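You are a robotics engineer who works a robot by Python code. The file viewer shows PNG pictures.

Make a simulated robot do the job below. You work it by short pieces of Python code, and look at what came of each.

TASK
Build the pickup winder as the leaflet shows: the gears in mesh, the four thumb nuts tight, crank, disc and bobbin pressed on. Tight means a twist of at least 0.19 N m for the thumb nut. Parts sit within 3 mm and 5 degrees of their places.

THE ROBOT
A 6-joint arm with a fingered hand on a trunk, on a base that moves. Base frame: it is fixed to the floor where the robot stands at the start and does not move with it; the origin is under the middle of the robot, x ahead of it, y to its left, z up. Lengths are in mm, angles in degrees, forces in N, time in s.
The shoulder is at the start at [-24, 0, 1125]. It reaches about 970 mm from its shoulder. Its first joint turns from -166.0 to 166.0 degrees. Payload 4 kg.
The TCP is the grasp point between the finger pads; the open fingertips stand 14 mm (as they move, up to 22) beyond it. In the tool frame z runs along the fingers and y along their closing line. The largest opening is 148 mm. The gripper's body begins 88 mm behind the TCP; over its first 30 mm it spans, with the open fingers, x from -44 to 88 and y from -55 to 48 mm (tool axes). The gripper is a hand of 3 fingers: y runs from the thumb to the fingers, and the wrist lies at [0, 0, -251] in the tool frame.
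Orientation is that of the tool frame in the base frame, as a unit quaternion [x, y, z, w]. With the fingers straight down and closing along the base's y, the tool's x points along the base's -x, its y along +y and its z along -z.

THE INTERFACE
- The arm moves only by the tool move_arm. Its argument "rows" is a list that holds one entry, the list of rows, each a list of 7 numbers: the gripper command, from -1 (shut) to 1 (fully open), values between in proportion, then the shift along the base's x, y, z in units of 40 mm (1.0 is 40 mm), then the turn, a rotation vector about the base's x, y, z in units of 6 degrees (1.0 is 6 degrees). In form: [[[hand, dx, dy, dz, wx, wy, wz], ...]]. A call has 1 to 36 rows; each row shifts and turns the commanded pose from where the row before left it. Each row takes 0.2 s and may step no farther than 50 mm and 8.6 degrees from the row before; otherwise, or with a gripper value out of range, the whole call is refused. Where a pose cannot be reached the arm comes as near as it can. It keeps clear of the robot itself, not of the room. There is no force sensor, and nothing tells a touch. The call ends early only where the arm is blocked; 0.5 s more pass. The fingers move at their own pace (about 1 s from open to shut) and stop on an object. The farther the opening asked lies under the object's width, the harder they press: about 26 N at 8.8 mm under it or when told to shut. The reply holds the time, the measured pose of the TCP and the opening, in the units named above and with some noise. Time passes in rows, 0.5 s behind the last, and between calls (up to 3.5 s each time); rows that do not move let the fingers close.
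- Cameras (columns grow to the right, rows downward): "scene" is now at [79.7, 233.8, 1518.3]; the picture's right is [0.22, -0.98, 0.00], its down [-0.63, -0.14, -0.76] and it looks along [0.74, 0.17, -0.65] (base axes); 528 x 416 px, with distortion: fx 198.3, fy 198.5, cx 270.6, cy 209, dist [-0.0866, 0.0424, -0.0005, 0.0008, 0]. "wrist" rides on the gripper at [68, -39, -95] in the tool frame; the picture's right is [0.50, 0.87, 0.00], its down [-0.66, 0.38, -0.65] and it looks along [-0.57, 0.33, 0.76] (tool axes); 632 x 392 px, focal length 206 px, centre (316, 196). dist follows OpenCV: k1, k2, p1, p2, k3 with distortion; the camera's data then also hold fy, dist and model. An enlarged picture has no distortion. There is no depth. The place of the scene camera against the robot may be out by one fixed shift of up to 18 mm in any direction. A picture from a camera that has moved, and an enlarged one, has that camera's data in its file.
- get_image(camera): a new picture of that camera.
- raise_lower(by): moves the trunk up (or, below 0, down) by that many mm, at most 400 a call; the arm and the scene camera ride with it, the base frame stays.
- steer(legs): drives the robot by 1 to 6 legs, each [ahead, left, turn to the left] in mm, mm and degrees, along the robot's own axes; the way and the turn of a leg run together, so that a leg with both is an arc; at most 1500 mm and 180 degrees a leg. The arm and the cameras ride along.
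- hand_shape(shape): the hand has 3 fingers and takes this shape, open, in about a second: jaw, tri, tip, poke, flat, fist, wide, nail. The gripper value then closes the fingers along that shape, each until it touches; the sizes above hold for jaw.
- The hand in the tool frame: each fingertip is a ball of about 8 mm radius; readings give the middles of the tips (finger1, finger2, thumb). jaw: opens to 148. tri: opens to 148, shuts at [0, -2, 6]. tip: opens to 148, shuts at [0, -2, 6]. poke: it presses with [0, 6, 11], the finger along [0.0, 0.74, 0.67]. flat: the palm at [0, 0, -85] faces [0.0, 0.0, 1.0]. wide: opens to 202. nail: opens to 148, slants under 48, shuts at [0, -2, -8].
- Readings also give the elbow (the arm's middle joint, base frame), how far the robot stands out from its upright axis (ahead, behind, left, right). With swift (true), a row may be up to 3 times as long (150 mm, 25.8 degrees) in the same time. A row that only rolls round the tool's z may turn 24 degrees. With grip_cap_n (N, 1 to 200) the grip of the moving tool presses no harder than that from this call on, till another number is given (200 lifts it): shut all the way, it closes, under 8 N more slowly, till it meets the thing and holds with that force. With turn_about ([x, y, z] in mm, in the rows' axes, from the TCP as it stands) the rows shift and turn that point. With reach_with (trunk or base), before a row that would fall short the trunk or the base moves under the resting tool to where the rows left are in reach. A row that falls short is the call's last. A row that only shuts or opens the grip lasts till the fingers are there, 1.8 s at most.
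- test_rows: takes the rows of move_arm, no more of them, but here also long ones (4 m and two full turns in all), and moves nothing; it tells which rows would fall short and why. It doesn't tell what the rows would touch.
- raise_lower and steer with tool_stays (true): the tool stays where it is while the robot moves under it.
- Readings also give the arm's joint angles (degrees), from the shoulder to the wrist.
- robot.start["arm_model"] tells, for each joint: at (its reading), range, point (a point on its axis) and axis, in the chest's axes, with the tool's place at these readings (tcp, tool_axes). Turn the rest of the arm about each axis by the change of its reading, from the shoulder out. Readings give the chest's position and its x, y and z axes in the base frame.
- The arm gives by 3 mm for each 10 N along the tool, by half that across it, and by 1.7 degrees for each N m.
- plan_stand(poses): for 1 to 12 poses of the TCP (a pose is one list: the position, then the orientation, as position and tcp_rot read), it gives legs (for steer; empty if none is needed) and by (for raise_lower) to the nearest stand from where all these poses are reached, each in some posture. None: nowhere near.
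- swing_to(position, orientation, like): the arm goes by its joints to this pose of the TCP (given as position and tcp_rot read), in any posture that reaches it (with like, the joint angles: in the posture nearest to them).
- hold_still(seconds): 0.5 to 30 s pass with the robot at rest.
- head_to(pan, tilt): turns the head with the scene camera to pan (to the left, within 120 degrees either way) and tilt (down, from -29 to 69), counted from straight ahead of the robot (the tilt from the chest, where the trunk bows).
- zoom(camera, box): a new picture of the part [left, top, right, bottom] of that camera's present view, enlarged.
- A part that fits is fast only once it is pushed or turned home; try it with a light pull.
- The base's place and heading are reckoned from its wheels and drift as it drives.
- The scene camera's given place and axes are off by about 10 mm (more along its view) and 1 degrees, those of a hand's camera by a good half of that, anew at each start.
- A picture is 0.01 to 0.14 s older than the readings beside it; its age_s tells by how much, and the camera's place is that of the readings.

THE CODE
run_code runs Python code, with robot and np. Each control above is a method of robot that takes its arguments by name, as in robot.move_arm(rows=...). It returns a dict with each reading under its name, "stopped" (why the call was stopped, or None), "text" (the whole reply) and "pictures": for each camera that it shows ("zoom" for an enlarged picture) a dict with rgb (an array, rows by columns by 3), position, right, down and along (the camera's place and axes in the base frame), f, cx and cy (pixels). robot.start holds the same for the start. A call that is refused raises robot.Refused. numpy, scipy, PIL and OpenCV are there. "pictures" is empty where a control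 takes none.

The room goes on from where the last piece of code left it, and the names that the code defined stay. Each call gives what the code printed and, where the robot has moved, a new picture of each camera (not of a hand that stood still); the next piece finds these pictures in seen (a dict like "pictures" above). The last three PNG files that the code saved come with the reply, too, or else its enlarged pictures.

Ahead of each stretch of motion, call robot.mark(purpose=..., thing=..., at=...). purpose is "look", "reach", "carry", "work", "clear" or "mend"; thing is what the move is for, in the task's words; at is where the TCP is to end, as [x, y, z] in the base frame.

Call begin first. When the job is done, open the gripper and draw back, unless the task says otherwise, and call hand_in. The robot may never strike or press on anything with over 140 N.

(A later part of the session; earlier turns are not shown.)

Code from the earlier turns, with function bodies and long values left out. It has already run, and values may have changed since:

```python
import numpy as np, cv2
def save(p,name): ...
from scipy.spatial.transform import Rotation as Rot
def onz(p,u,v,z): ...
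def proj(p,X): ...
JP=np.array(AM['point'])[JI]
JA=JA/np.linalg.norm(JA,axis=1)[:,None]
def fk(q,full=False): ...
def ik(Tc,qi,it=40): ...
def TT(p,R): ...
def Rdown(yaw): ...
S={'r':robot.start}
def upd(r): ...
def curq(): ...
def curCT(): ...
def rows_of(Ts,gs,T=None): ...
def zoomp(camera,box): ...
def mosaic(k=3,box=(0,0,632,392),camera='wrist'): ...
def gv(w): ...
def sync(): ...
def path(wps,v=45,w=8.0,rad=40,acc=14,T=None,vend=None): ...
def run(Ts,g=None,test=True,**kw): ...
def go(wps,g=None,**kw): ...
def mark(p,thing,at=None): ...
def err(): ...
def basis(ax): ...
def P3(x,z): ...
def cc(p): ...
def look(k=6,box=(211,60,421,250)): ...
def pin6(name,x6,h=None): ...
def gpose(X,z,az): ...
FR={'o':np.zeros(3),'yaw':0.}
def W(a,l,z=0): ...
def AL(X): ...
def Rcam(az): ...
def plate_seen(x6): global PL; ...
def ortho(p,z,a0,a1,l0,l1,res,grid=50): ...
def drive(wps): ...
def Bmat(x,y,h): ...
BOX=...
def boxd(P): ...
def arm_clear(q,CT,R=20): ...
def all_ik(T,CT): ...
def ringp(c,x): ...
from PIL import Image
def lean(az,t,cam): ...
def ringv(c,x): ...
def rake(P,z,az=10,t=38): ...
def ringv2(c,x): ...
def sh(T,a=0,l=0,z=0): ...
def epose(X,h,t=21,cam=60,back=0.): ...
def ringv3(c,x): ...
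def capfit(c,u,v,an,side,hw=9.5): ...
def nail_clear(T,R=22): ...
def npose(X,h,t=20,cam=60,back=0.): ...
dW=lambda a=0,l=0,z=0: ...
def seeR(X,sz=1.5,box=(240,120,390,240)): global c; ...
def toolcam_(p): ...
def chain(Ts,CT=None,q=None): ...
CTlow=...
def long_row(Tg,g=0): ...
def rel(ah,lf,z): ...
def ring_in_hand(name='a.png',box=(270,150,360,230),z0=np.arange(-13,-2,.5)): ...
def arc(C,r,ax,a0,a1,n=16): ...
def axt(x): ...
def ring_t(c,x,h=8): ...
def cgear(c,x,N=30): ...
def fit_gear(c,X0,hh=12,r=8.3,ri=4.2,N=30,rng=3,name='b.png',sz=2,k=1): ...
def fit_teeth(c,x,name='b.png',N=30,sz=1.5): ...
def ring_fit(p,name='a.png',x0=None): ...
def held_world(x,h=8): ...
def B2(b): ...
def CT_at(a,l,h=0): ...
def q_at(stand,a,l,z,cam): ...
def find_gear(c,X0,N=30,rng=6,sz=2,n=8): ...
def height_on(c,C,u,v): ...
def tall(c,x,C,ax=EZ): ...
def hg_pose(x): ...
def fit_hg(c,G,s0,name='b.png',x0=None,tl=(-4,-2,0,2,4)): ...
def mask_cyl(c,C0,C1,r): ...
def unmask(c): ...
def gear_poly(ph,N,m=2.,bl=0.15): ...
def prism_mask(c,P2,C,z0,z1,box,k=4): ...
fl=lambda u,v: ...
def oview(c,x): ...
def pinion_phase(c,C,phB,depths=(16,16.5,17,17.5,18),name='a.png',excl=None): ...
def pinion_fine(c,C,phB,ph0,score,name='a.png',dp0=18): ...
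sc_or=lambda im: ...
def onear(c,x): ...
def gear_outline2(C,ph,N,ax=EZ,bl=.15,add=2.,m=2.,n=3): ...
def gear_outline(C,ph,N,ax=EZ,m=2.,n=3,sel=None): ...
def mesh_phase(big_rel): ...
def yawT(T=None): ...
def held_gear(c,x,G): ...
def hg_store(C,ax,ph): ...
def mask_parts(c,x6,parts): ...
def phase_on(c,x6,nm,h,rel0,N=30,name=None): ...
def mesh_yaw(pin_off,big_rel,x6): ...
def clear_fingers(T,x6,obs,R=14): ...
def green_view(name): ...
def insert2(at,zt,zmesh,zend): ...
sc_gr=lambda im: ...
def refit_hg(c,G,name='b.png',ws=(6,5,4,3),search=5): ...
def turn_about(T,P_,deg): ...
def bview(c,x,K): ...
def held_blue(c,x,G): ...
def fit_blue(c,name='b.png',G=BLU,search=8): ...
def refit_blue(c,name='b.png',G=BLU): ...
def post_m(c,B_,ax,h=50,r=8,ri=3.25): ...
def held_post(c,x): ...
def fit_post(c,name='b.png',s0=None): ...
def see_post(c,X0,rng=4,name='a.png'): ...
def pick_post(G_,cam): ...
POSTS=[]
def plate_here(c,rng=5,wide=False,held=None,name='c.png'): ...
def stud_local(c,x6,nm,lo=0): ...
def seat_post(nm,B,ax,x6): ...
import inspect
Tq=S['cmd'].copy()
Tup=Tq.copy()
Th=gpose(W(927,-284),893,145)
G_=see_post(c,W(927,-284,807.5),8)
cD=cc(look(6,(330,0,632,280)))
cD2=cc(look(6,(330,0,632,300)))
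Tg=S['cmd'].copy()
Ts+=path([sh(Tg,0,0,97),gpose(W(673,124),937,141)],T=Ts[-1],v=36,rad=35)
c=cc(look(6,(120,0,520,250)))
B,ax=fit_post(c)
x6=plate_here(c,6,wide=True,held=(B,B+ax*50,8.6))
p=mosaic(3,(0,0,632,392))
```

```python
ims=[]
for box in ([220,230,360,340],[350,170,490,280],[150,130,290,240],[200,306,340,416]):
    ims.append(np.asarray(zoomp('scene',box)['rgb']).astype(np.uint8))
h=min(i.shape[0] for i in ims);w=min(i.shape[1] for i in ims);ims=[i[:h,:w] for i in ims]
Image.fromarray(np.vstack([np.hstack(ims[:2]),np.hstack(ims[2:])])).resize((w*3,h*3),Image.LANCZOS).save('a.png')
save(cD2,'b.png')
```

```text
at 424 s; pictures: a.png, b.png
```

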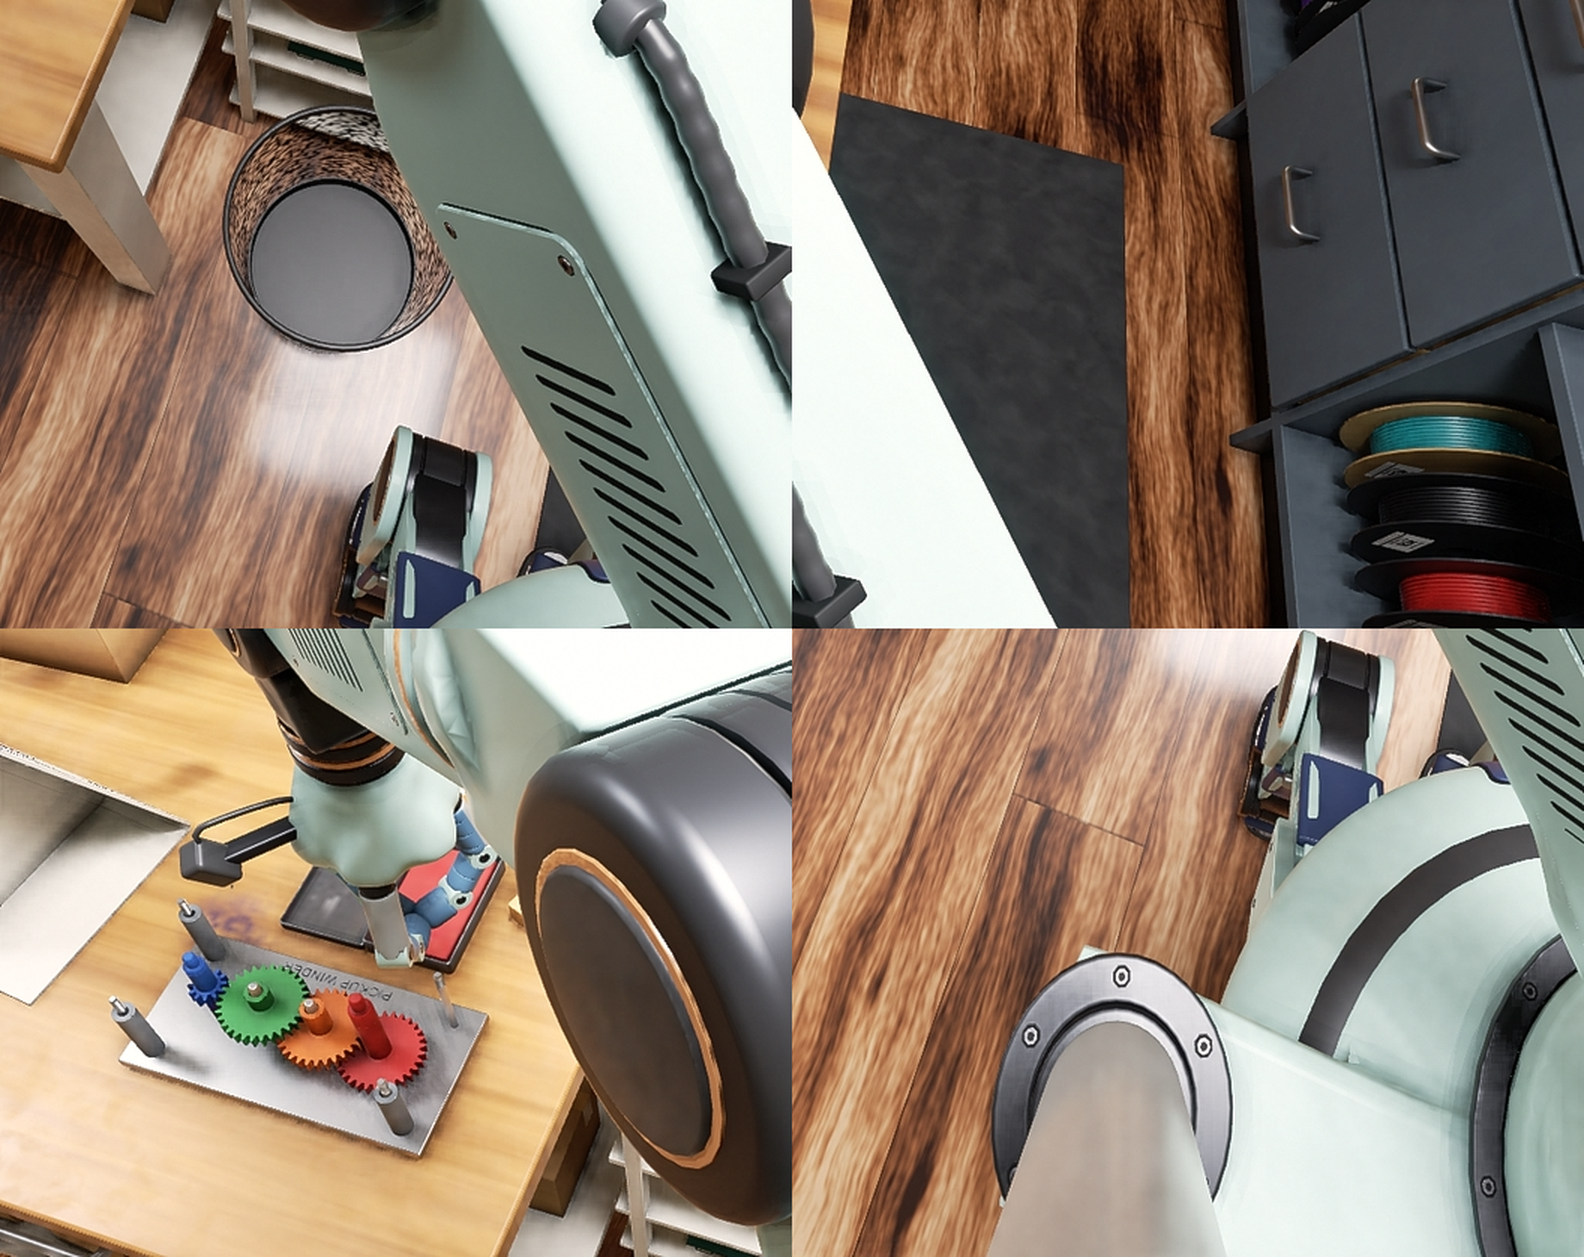

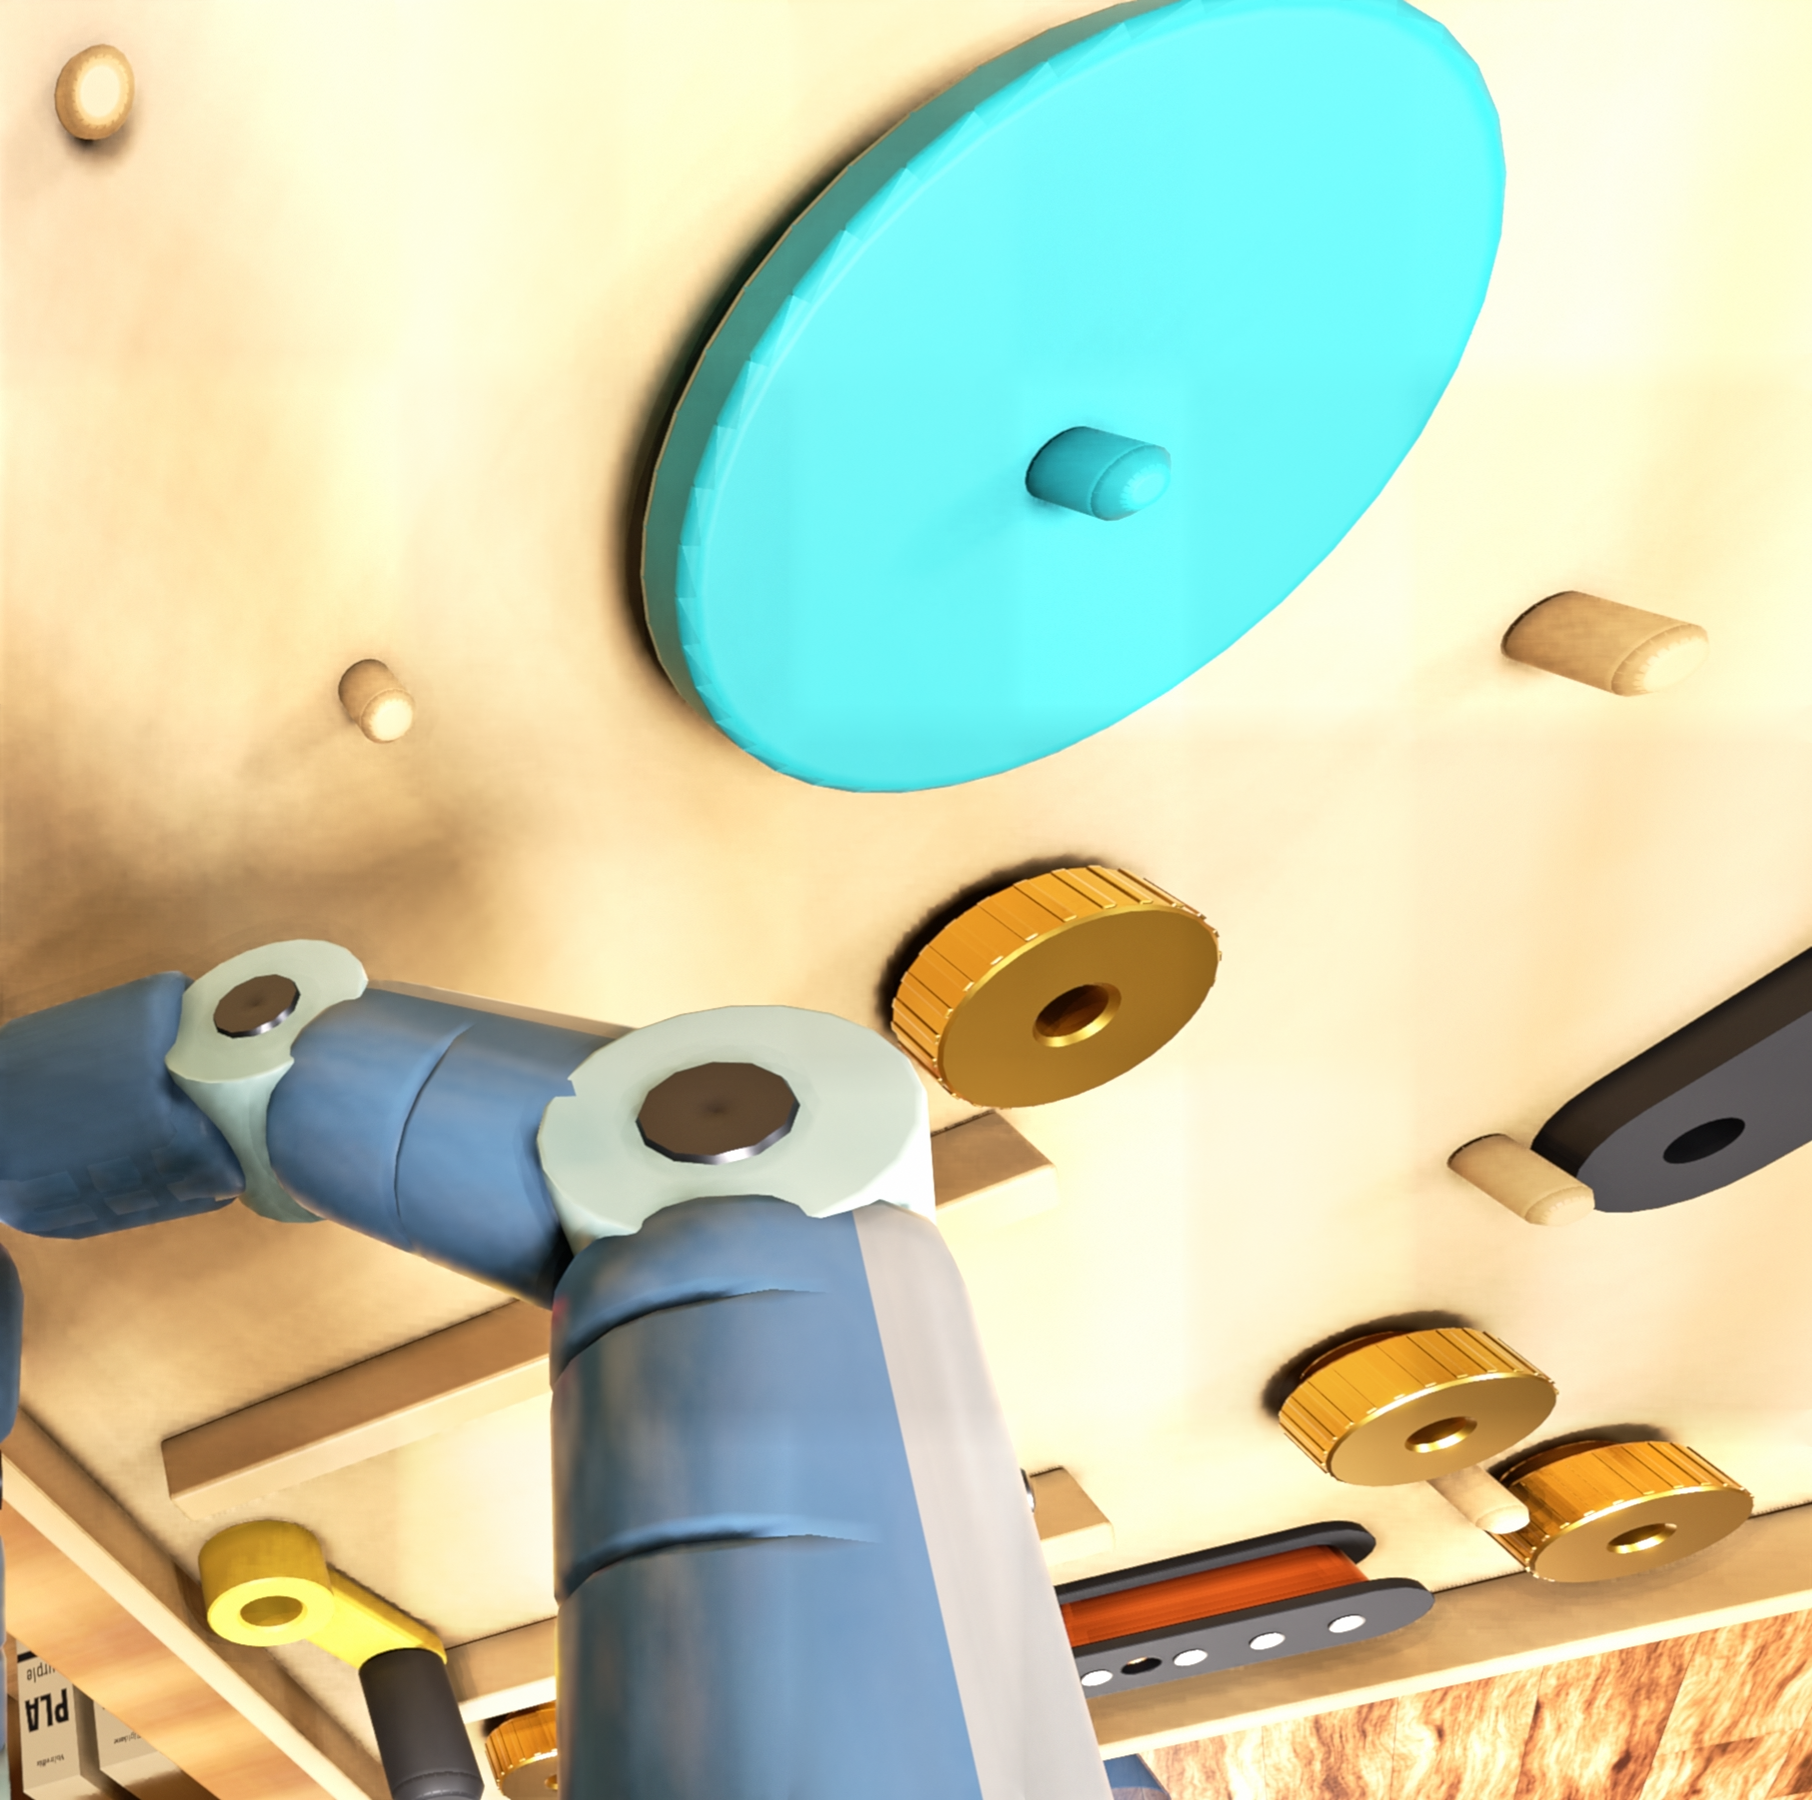

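```python
Th=gpose(W(880,-270),960,150);mark('mend','grey post',Th[:3,3])
r=go([Th],g=gv(30))
p=mosaic(4,(190,110,400,310),'scene');save(p,'a.png')
```

```text
at 427 s; pictures: scene, wrist, a.png
```

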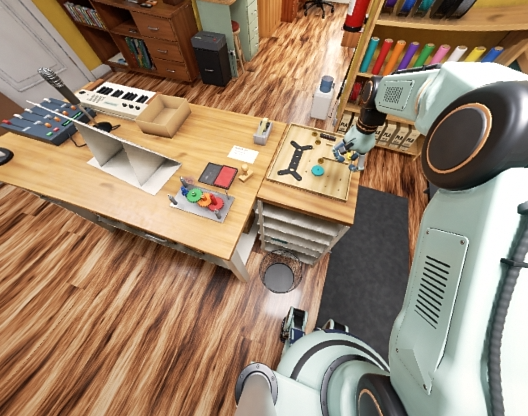

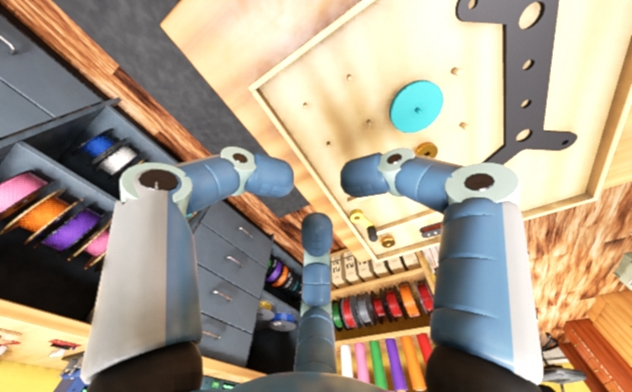

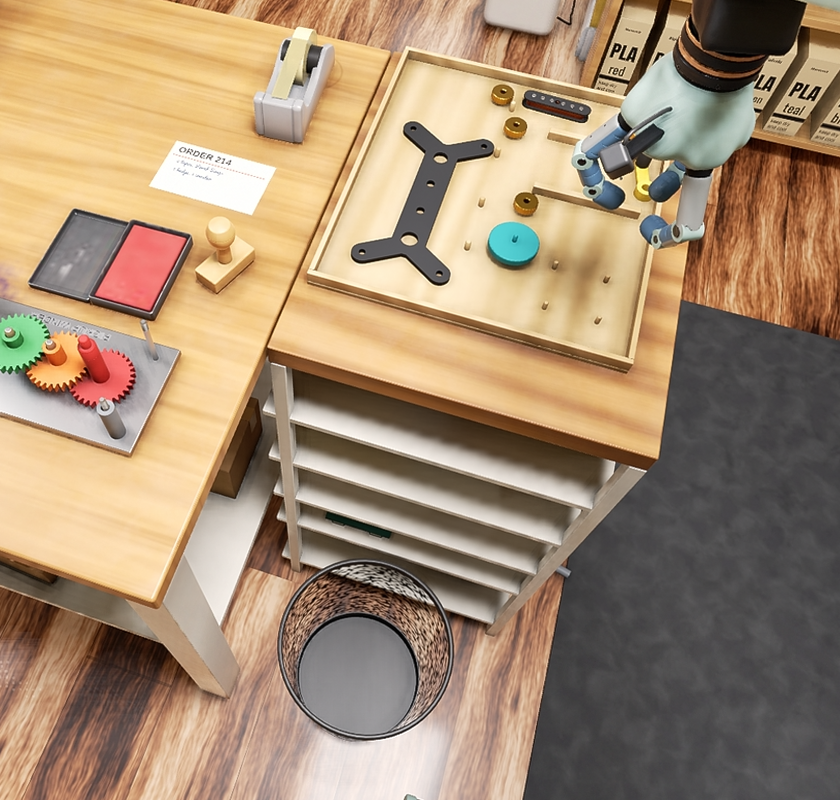

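```python
u,v=190+565/4,110+570/4
p=zoomp('scene',[u-30,v-24,u+30,v+24]);pz=p
Image.fromarray(np.asarray(p['rgb']).astype(np.uint8)).resize((1056,832),Image.LANCZOS).save('a.png')
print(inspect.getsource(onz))
print(AL(onz(p,(264,208),8)))
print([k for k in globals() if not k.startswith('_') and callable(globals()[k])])
```

```text
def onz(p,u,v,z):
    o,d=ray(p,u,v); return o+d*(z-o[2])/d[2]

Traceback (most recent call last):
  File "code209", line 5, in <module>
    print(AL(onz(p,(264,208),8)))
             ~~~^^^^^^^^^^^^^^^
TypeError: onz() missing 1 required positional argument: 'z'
at 427 s; pictures: a.png
```

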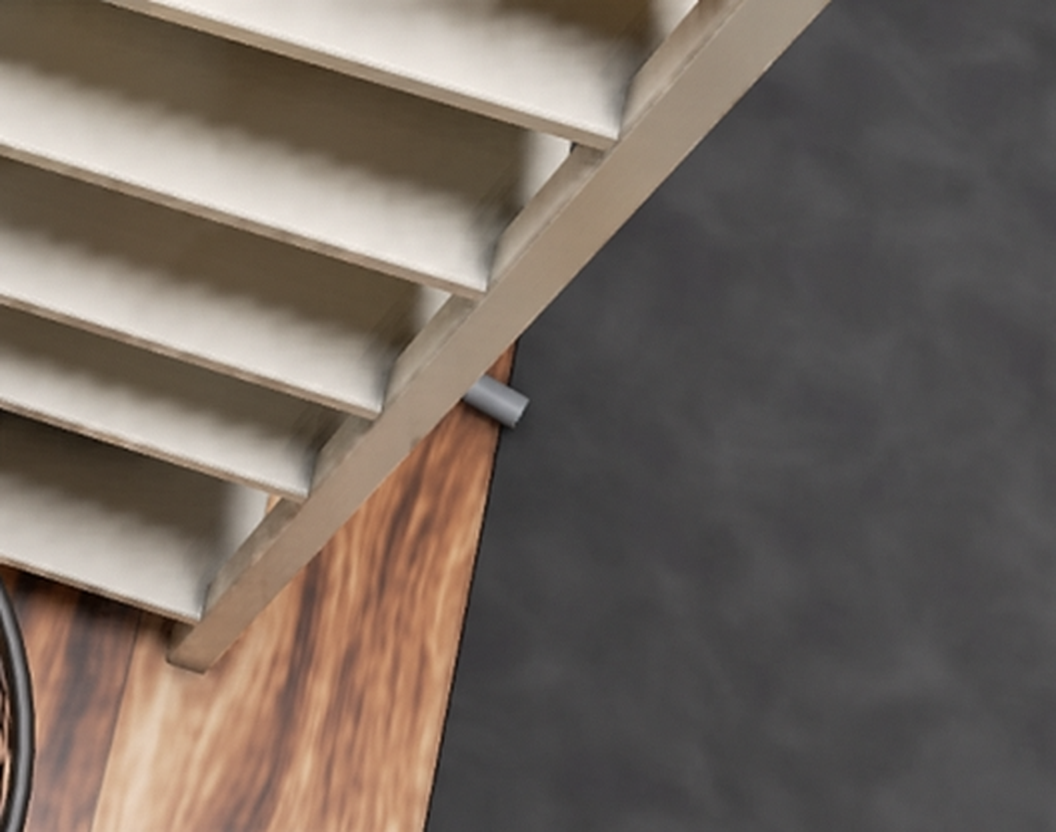

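```python
for nm,uv,z in (('post end',(261,206),9),('post hidden',(237,193),9),('leg foot',(101,335),0),('mat edge',(213,415),0),('mat edge2',(258,172),0)):
    print(nm,AL(onz(pz,*uv,z)).round(0))
import linecache
ks=sorted([k for k in linecache.cache if k.startswith('code')],key=lambda k:int(k[4:]))
print(len(ks))
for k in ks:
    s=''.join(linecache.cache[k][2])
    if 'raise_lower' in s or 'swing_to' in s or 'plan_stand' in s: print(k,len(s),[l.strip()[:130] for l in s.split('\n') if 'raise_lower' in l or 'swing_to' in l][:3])
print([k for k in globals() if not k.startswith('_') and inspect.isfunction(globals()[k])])
```

```text
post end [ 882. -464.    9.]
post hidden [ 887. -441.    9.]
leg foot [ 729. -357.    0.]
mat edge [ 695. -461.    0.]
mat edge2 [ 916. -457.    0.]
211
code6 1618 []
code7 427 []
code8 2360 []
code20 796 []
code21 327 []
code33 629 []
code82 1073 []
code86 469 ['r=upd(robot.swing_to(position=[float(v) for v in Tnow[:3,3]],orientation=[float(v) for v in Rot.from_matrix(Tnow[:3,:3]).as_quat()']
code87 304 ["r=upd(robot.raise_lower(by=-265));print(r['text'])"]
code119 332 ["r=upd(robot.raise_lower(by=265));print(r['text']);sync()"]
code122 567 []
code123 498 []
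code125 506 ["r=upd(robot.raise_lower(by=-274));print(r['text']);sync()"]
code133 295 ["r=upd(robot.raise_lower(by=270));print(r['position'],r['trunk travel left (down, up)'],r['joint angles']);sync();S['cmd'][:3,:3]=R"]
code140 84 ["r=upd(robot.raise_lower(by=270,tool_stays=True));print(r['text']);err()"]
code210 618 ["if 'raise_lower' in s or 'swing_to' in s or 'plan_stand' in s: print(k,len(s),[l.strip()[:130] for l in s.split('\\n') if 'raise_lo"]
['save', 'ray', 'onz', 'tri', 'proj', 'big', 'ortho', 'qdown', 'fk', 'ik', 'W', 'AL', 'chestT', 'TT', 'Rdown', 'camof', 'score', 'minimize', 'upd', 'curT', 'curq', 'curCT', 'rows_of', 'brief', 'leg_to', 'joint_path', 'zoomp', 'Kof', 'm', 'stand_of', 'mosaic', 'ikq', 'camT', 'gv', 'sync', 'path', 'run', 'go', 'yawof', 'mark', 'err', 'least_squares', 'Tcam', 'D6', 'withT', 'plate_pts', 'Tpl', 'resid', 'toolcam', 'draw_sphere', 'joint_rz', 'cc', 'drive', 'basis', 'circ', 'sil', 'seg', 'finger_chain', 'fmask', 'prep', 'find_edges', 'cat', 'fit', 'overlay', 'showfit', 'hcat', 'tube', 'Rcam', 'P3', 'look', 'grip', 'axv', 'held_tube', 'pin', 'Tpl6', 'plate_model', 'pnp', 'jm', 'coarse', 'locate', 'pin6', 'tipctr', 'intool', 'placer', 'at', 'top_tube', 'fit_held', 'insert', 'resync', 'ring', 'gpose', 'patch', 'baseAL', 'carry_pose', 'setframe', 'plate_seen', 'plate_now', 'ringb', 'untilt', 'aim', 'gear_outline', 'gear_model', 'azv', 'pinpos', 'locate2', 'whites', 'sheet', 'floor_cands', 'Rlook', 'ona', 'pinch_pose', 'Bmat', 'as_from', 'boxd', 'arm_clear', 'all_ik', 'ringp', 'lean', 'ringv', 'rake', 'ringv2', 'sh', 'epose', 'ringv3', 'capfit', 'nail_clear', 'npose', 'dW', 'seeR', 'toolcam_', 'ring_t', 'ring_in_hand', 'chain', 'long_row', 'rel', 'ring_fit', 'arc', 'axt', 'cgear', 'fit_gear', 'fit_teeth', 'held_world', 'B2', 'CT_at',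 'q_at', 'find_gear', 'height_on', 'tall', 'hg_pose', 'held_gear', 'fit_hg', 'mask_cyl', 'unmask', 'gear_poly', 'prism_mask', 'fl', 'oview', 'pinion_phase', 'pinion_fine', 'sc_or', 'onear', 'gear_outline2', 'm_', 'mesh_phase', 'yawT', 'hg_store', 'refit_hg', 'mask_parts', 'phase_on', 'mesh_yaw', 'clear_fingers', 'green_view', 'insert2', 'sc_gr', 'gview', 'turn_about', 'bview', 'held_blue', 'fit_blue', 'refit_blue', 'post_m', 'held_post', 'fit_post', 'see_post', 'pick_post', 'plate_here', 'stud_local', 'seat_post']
at 427 s; pictures: none, as the robot has not moved
```

```python
b=S['r']['robot x, y, heading']
print(np.round(JP,0));print(np.round(JA,2))
for ah,lf,zz in [(420,68,0),(380,68,0),(340,68,0),(400,0,0),(360,150,0),(300,230,0),(420,68,30)]:
    t=robot.test_rows(rows=[[[float(v) for v in long_row(TT(rel(ah,lf,zz),Rcam(240)))]]])['text'];print((ah,lf,zz),t.split('fingertips')[0])
ps=mosaic(3,(0,0,528,416),'scene');o=ortho(ps,0,200,1500,-1300,0,1.3,100);Image.fromarray(o).save('o.png')
T_,Ts_=fk(curq(),True);CT=curCT();E=(CT@Ts_[2]@np.r_[JP[2],1])[:3];axE=(CT@Ts_[2])[:3,:3]@JA[2];print(E,axE)
im=ps['rgb'].copy()
for s_,col in ((-100,(255,0,0)),(-75,(255,255,0)),(-50,(0,255,0)),(0,(0,255,255)),(50,(0,0,255)),(75,(255,0,255))):
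    u,v=basis(axE)[:2];t=np.linspace(0,6.28,60);P=E+axE*s_+65*(np.outer(np.cos(t),u)+np.outer(np.sin(t),v))
    for x,y in proj(ps,P):cv2.circle(im,(int(x),int(y)),2,col,-1)
Image.fromarray(im).save('a.png')
```

```text
[[  30.    0. -168.]
 [  30.    0.    0.]
 [  57.   10.  375.]
 [ 163.   51.  350.]
 [ 351.  122.  227.]
 [ 360.  122.  158.]]
[[ 0.    0.   -1.  ]
 [-0.35  0.93  0.  ]
 [-0.35  0.93  0.  ]
 [ 0.8   0.3  -0.52]
 [-0.38  0.92 -0.05]
 [ 0.13  0.   -0.99]]
(420, 68, 0) would fall short: row 1 (row 1: joint 2 at its end (1 is at the shoulder); short by 367.0 mm and 34.0 degrees; no clear posture reaches the last pose from here; with reach_with the robot looks for a place from which the rows are in reach)

(380, 68, 0) would fall short: row 1 (row 1: joint 2 at its end (1 is at the shoulder); short by 345.0 mm and 32.0 degrees; no clear posture reaches the last pose from here; with reach_with the robot looks for a place from which the rows are in reach)

(340, 68, 0) would fall short: row 1 (row 1: joint 2 at its end (1 is at the shoulder); short by 328.0 mm and 30.0 degrees; no clear posture reaches the last pose from here; with reach_with the robot looks for a place from which the rows are in reach)

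(400, 0, 0) would fall short: row 1 (row 1: joint 2 at its end (1 is at the shoulder); short by 352.0 mm and 33.0 degrees; no clear posture reaches the last pose from here; with reach_with the robot looks for a place from which the rows are in reach)

(360, 150, 0) would fall short: row 1 (row 1: joint 2 at its end (1 is at the shoulder); short by 346.0 mm and 32.0 degrees; no clear posture reaches the last pose from here; with reach_with the robot looks for a place from which the rows are in reach)

(300, 230, 0) would fall short: row 1 (row 1: joint 2 at its end (1 is at the shoulder); short by 339.0 mm and 30.0 degrees; no clear posture reaches the last pose from here; with reach_with the robot looks for a place from which the rows are in reach)

(420, 68, 30) would fall short: row 1 (row 1: joint 2 at its end (1 is at the shoulder); short by 333.0 mm and 31.0 degrees; no clear posture reaches the last pose from here; with reach_with the robot looks for a place from which the rows are in reach)

[ 639.684  -61.92  1344.188] [-0.693  0.72   0.031]
at 427 s; pictures: scene, wrist, o.png, a.png
```

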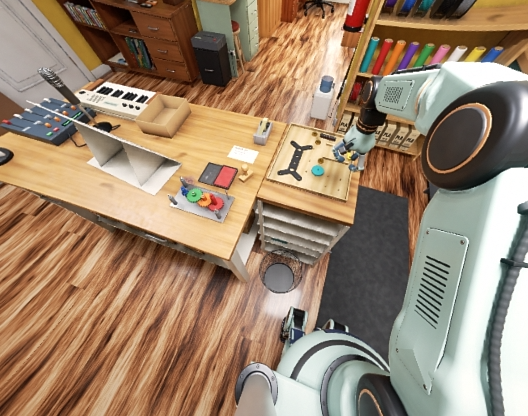

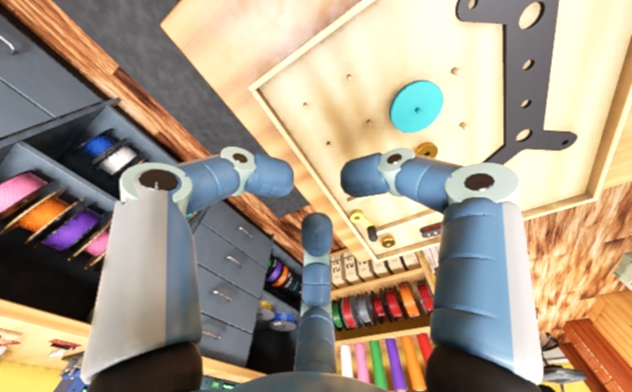

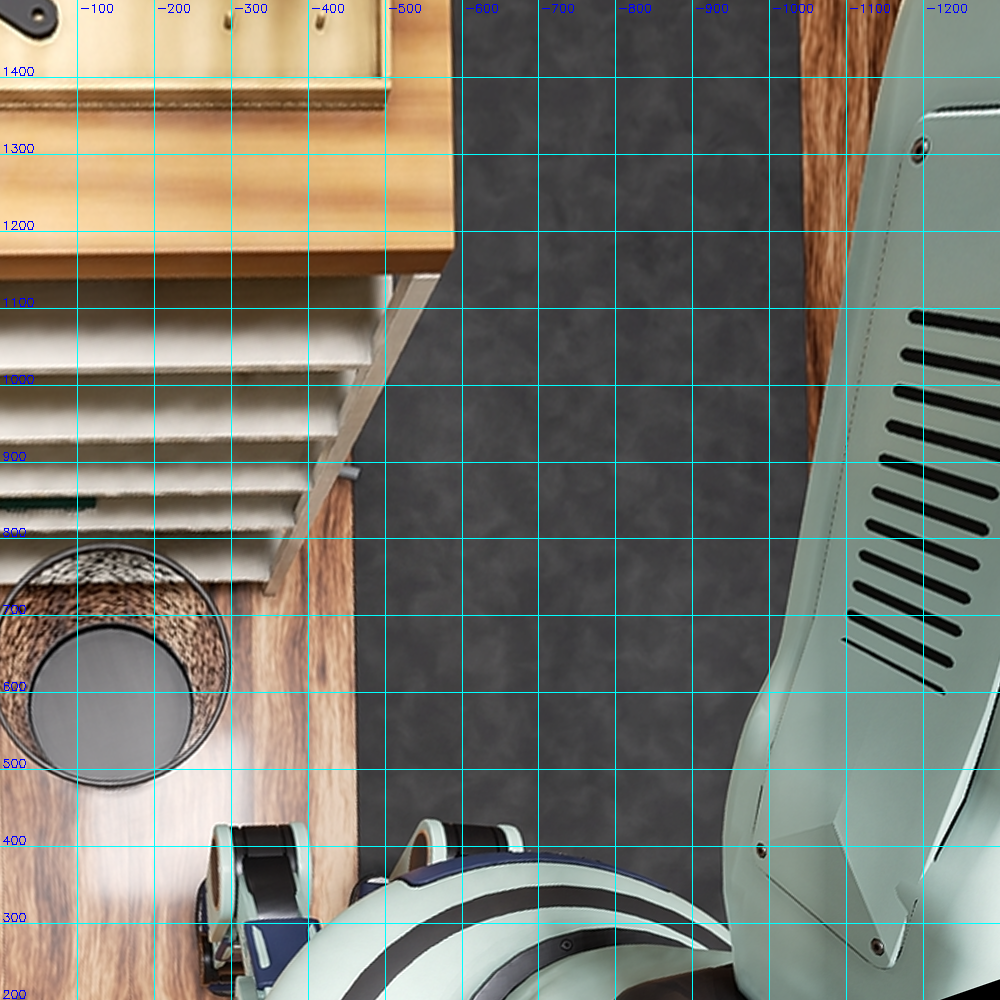

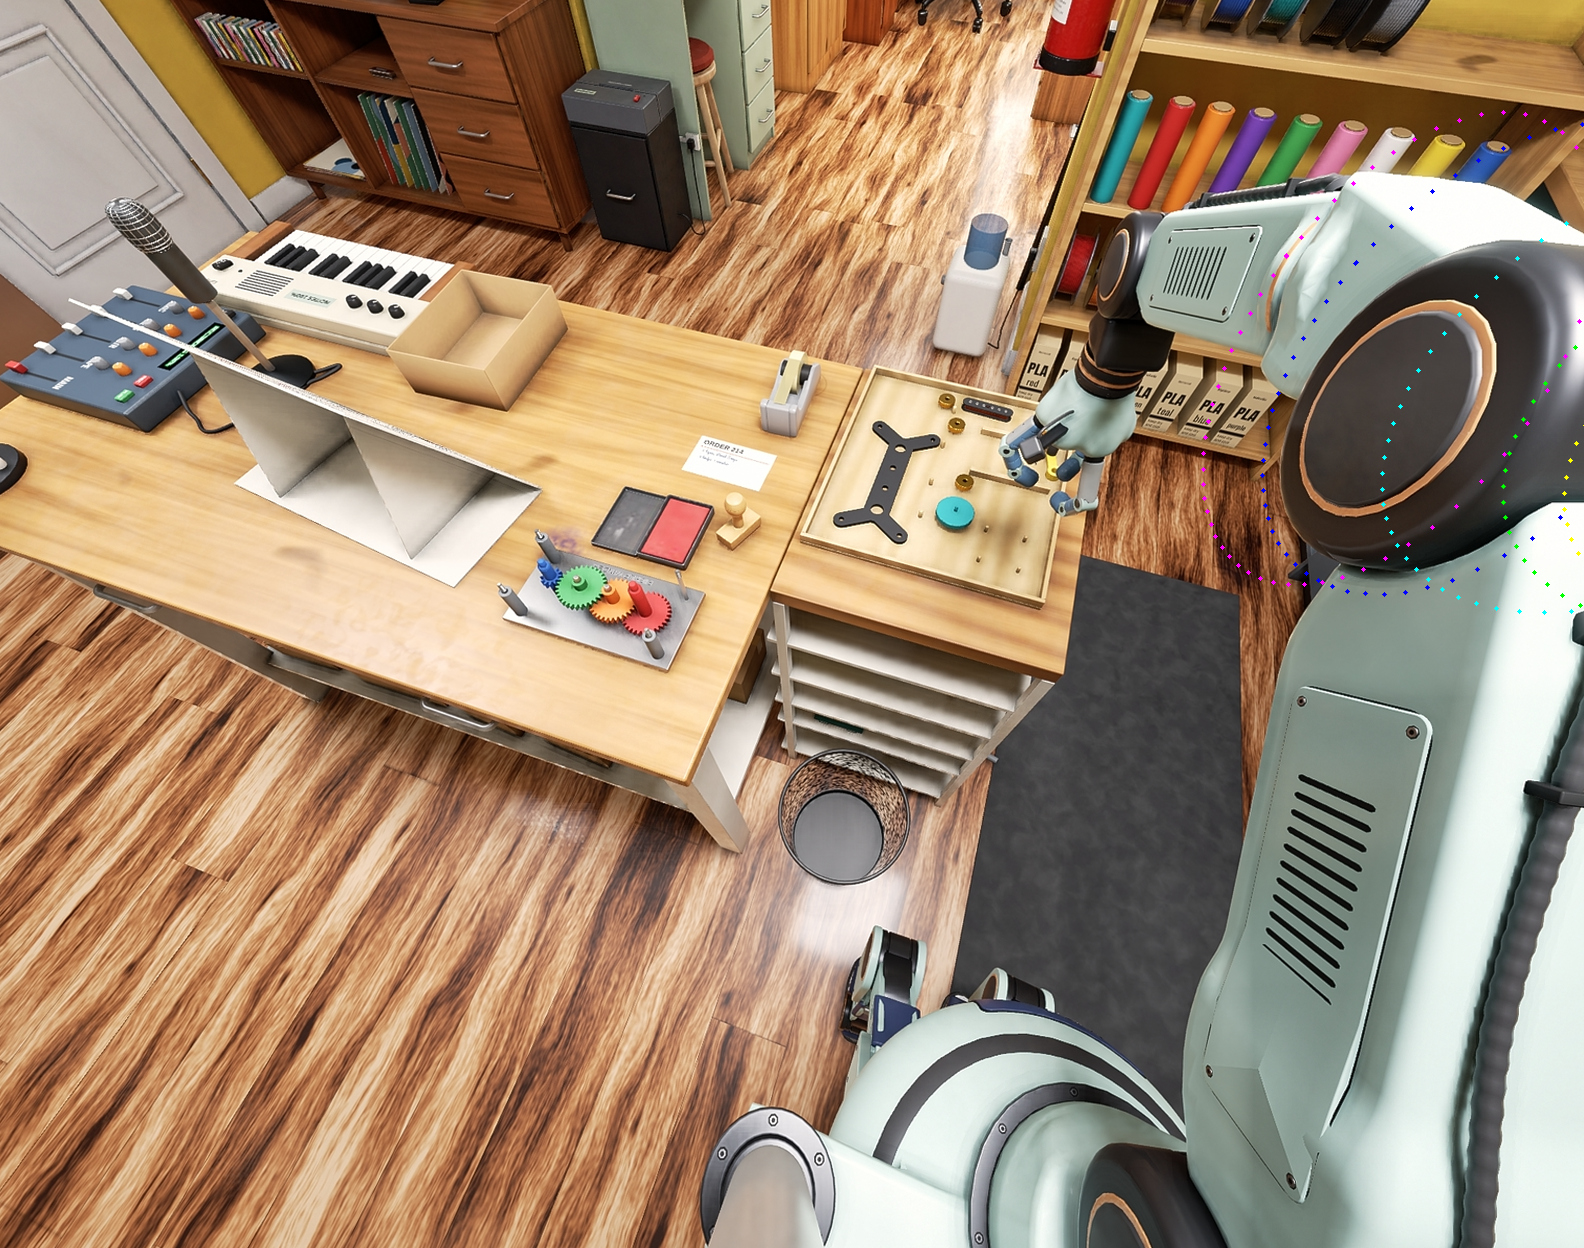

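```python
tl=np.degrees(np.arcsin(0.2433));Rl=Rot.from_euler('y',tl,degrees=True).as_matrix()
for q in ([-9,105,55,-14,9,52],):
    X=Rl@fk(np.array(q,float))[:3,3];print(X,X[2]+856,tl)
print(W(1370,-189),CTlow[:3,3],np.linalg.inv(Bmat(1570.2,63.4,117.0))@np.r_[W(1370,-189),1])
for ah in (300,340,380,420,460):
    CT_=TT(np.array([-75,0,856.]),Rl);T_=TT(np.array([ah,68,-1.]),Rdown(0))
    q,e=ik(np.linalg.inv(CT_)@T_,[-9,105,55,-14,9,52],200);Ts_=fk(q,True)[1];print(ah,q.round(0),round(e,1),(CT_@Ts_[2]@np.r_[JP[2],1])[:3].round(0))
for cam in (252,312):
  for zz in (0,):
    Tq=TT(W(885,-440,zz),Rcam(cam));print(robot.plan_stand(poses=[[float(v) for v in list(Tq[:3,3])+list(Rot.from_matrix(Tq[:3,:3]).as_quat())]])['text'])
print(AL(Rcam(252)[:,0]+FR['o']),AL(Rcam(252)[:,1]+FR['o']))
```

```text
[ 393.628   77.427 -811.196] 44.80370984023966 14.081391245767021
[1244.884  488.997    0.   ] [1570.2   63.4  865.7] [526.9    96.642   0.      1.   ]
300 [ -8. 114.  45. -15.   7. -67.] 0.0 [221.  46. 588.]
340 [ -7. 119.  29.  -6.  18. -77.] 0.0 [200.  40. 567.]
380 [ -7. 130.   1.  -2.  35. -81.] 16.2 [143.  32. 525.]
420 [ -6. 116.  25.  -3.  25. -81.] 38.6 [214.  36. 579.]
460 [ -6. 121.  12.  -2.  30. -83.] 62.8 [191.  32. 558.]
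legs: None
by: None
legs: None
by: None
[-0.743 -0.669  0.   ] [-0.669  0.743  0.   ]
at 427 s; pictures: scene, wrist
```

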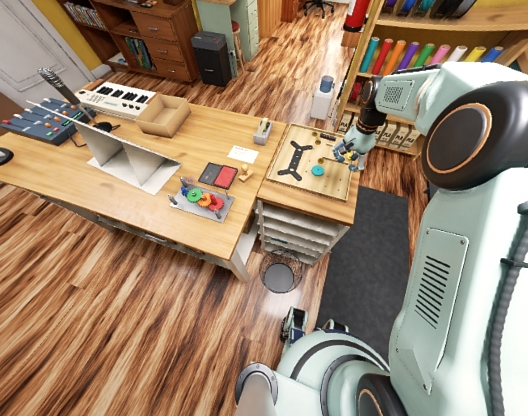

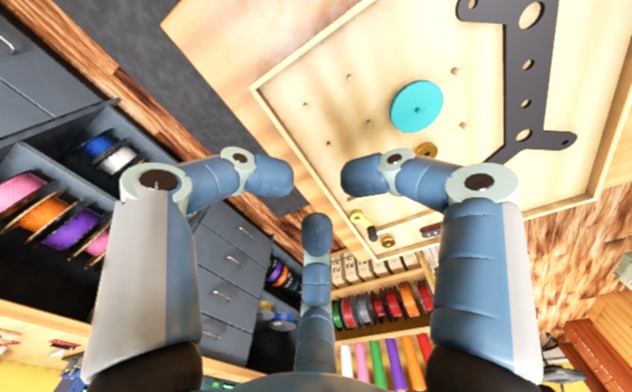

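```python
b=S['r']['robot x, y, heading']
Tc_=TT(rel(440,-130,950),Rcam(262));Ts=path([Tc_]);Q=chain(Ts);print(Q[[0,len(Q)//2,-1]].round(0),len(Ts))
mark('mend','fallen grey post',W(885,-440,30))
r=run(Ts,gv(30))
r=drive([(490,-635,18),(693,-728,45)]);print(r['stopped'],r['stands out'])
ps=mosaic(3,(0,0,528,416),'scene');o=ortho(ps,0,600,1100,-750,-250,0.5,50);Image.fromarray(o).save('o.png')
```

```text
[[ -13.   40.   72.   -2.   61.  -20.    0.]
 [   1.   28.   96.    0.   49.  -92.    0.]
 [  16.   22.  107.    3.   43. -161.    0.]] 17
base [ 690.4 -718.5] 45.8 tcp [1092.6 -494.2  950. ] t 435.4
None [506.0, 281.0, 362.0, 260.0]
at 435 s; pictures: scene, wrist, o.png
```

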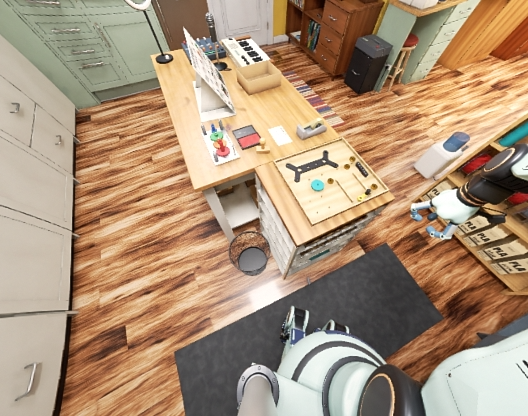

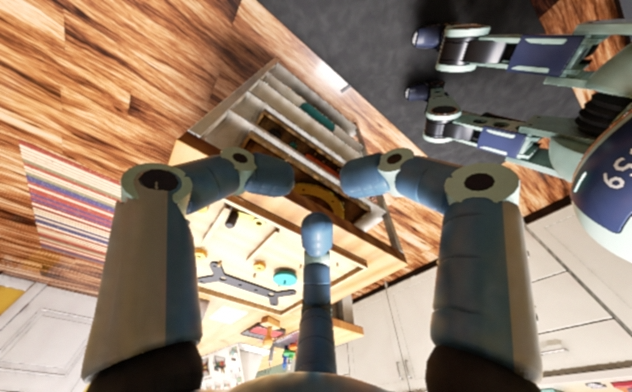

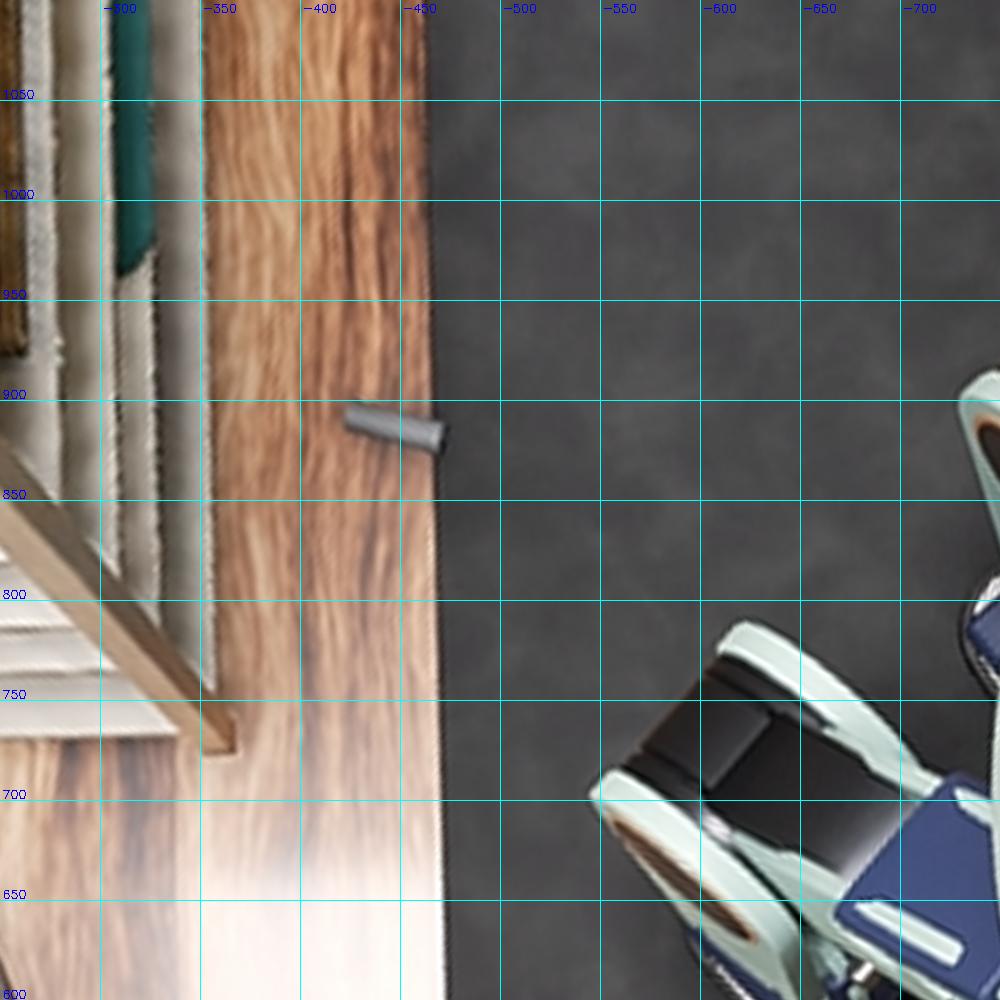

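```python
r=upd(robot.raise_lower(by=-274));print(r['text']);sync()
XF=W(887,-446,8)
for zz,cam in ((-1,286),(30,286),(60,286)):
    Tg=TT(P3(XF,zz),Rcam(cam));print(zz,[q.round(0) for q in all_ik(Tg,curCT())])
print(AL(curCT()[:3,3]))
```

```text
time_s: 439.1
position: [1168.6, 84.0, 678.9]
tcp_rot: [0.908, -0.418, -0.003, -0.003]
width: 29.3
shape: nail
fingertips: [[19.4, 11.3, -7.4], [-19.6, 12.1, -7.6], [-0.2, -23.8, -7.8]]
joint angles: [17.2, 14.8, 0.0, 109.8, 6.7, 41.9, -164.5]
elbow: [1029.1, -134.9, 1162.3]
out of reach, approached as far as the arm can: row 1
trunk travel left (down, up): [0.0, 317.0]
robot x, y, heading: [944.5, -318.3, 77.7]
stands out: [506.0, 307.0, 362.0, 260.0]
chest position: [940.5, -361.0, 857.5]
chest axes: [[0.2063, 0.948, -0.2423], [-0.9771, 0.2126, 0.0], [0.0515, 0.2368, 0.9702]]
head pan, tilt: [19.9, 62.0]
-1 [array([  -6.,  114.,   45.,  -12.,    7., -102.])]
30 [array([ -6., 107.,  57., -42.,   2., -72.]), array([ -6., 107.,  57., 138.,  -2., 108.])]
60 [array([  -6.,  101.,   67., -140.,    2.,   27.]), array([  -6.,  101.,   67.,   40.,   -2., -153.])]
[ 664.817 -752.792  857.5  ]
at 439 s; pictures: scene, wrist
```

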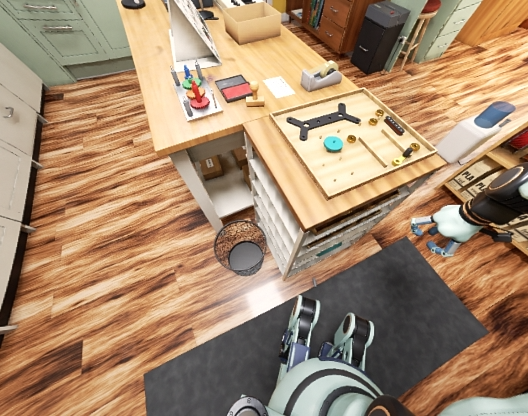

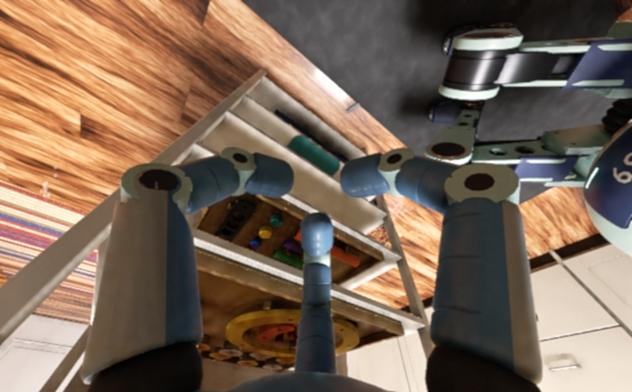

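```python
b=S['r']['robot x, y, heading']
BOX_OLD=BOX;BOX=[((729,1203),(-350,26),(0,765)),((735,1203),(-366,26),(765,820)),((466,1200),(26,1300),(765,806))]
Th=TT(P3(XF,24),lean(52,3,286))
wp=[TT(rel(425,-100,420),lean(45,10,300)),TT(rel(385,-10,130),lean(50,15,290)),Th]
Ts=path(wp,v=40,rad=90);Q=chain(Ts);print(Q.round(0));
cl=[arm_clear(q[:6],curCT(),24) for q in Q];print({k:min(c_[k] for c_ in cl) for k in cl[0]})
print(robot.test_rows(rows=[rows_of(Ts,[gv(30)]*len(Ts),S['cmd'])])['text'])
```

```text
[[  17.   16.  110.    6.   41. -163.    0.]
 [  16.   19.  110.    6.   39. -162.    0.]
 [  15.   23.  110.    5.   36. -159.    0.]
 [  14.   28.  109.    4.   33. -156.    0.]
 [  13.   34.  108.    4.   31. -154.    0.]
 [  12.   39.  105.    3.   29. -151.    0.]
 [  11.   45.  103.    2.   28. -148.    0.]
 [  10.   50.   99.    2.   26. -145.    0.]
 [   9.   56.   96.    1.   25. -142.    0.]
 [   7.   61.   93.    0.   23. -139.    0.]
 [   6.   66.   89.   -1.   23. -135.    0.]
 [   5.   72.   84.   -1.   23. -132.    0.]
 [   3.   78.   78.   -2.   23. -129.    0.]
 [   2.   84.   71.   -2.   25. -126.    0.]
 [   0.   90.   64.   -2.   27. -123.    0.]
 [  -1.   95.   60.   -2.   23. -120.    0.]
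 [  -3.  100.   58.   -3.   18. -117.    0.]
 [  -5.  104.   55.   -5.   12. -112.    0.]
 [  -6.  108.   53.   -8.    9. -106.    0.]
 [  -6.  109.   52.  -11.    8. -103.    0.]]
{'upper': 36, 'fore': -10, 'wrist': 0, 'palm': 18, 'cam': 102, 'fing': 29}
every row is in reach
fingertips at the last pose, as now bent (base frame): [[965.0, -6.0, 32.0], [951.0, 32.0, 30.0], [991.0, 23.0, 30.0]]
at 439 s; pictures: scene, wrist
```

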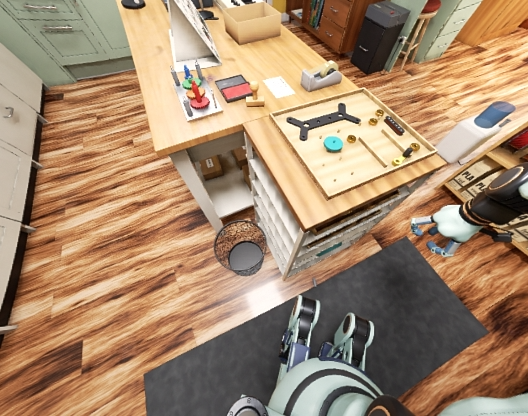

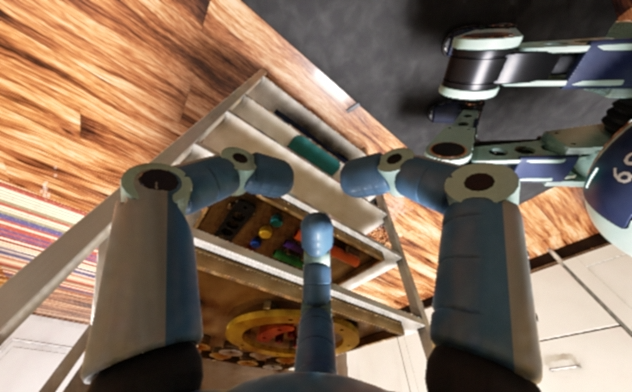

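```python
Th=TT(P3(XF,22),lean(45,2,286))
wp=[TT(rel(415,-140,420),lean(25,4,300)),TT(rel(365,-70,110),lean(30,11,290)),Th]
Ts=path(wp,v=40,rad=70);Q=chain(Ts);cl=[arm_clear(q[:6],curCT(),24) for q in Q]
print(np.c_[Q,[min(c_.values()) for c_ in cl]].round(0));print({k:min(c_[k] for c_ in cl) for k in cl[0]})
print(robot.test_rows(rows=[rows_of(Ts,[gv(30)]*len(Ts),S['cmd'])])['text'])
```

```text
[[  17.   16.  110.    7.   41. -164.    0.   74.]
 [  17.   18.  111.    7.   38. -164.    0.   75.]
 [  17.   23.  111.    8.   34. -163.    0.   77.]
 [  17.   27.  111.    9.   30. -163.    0.   73.]
 [  17.   32.  111.   10.   26. -163.    0.   75.]
 [  17.   38.  109.   11.   23. -163.    0.   79.]
 [  16.   43.  107.   12.   20. -163.    0.   87.]
 [  16.   49.  105.   14.   18. -163.    0.   91.]
 [  15.   54.  102.   15.   16. -162.    0.   90.]
 [  14.   59.   99.   15.   15. -160.    0.   89.]
 [  13.   65.   95.   15.   14. -158.    0.   86.]
 [  12.   70.   90.   15.   14. -156.    0.   82.]
 [  11.   76.   85.   14.   14. -153.    0.   76.]
 [  10.   82.   79.   13.   15. -150.    0.   75.]
 [   9.   88.   72.   12.   17. -146.    0.   71.]
 [   7.   94.   65.   11.   18. -142.    0.   63.]
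 [   4.   98.   62.   11.   14. -138.    0.   56.]
 [   1.  102.   59.    9.   11. -131.    0.   46.]
 [  -3.  106.   56.    2.    8. -120.    0.   37.]
 [  -5.  108.   54.   -7.    7. -108.    0.   30.]
 [  -6.  109.   52.  -11.    7. -103.    0.   28.]]
{'upper': 72, 'fore': 28, 'wrist': 38, 'palm': 37, 'cam': 123, 'fing': 31}
every row is in reach
fingertips at the last pose, as now bent (base frame): [[965.0, -6.0, 30.0], [952.0, 32.0, 28.0], [991.0, 23.0, 28.0]]
at 439 s; pictures: scene, wrist
```

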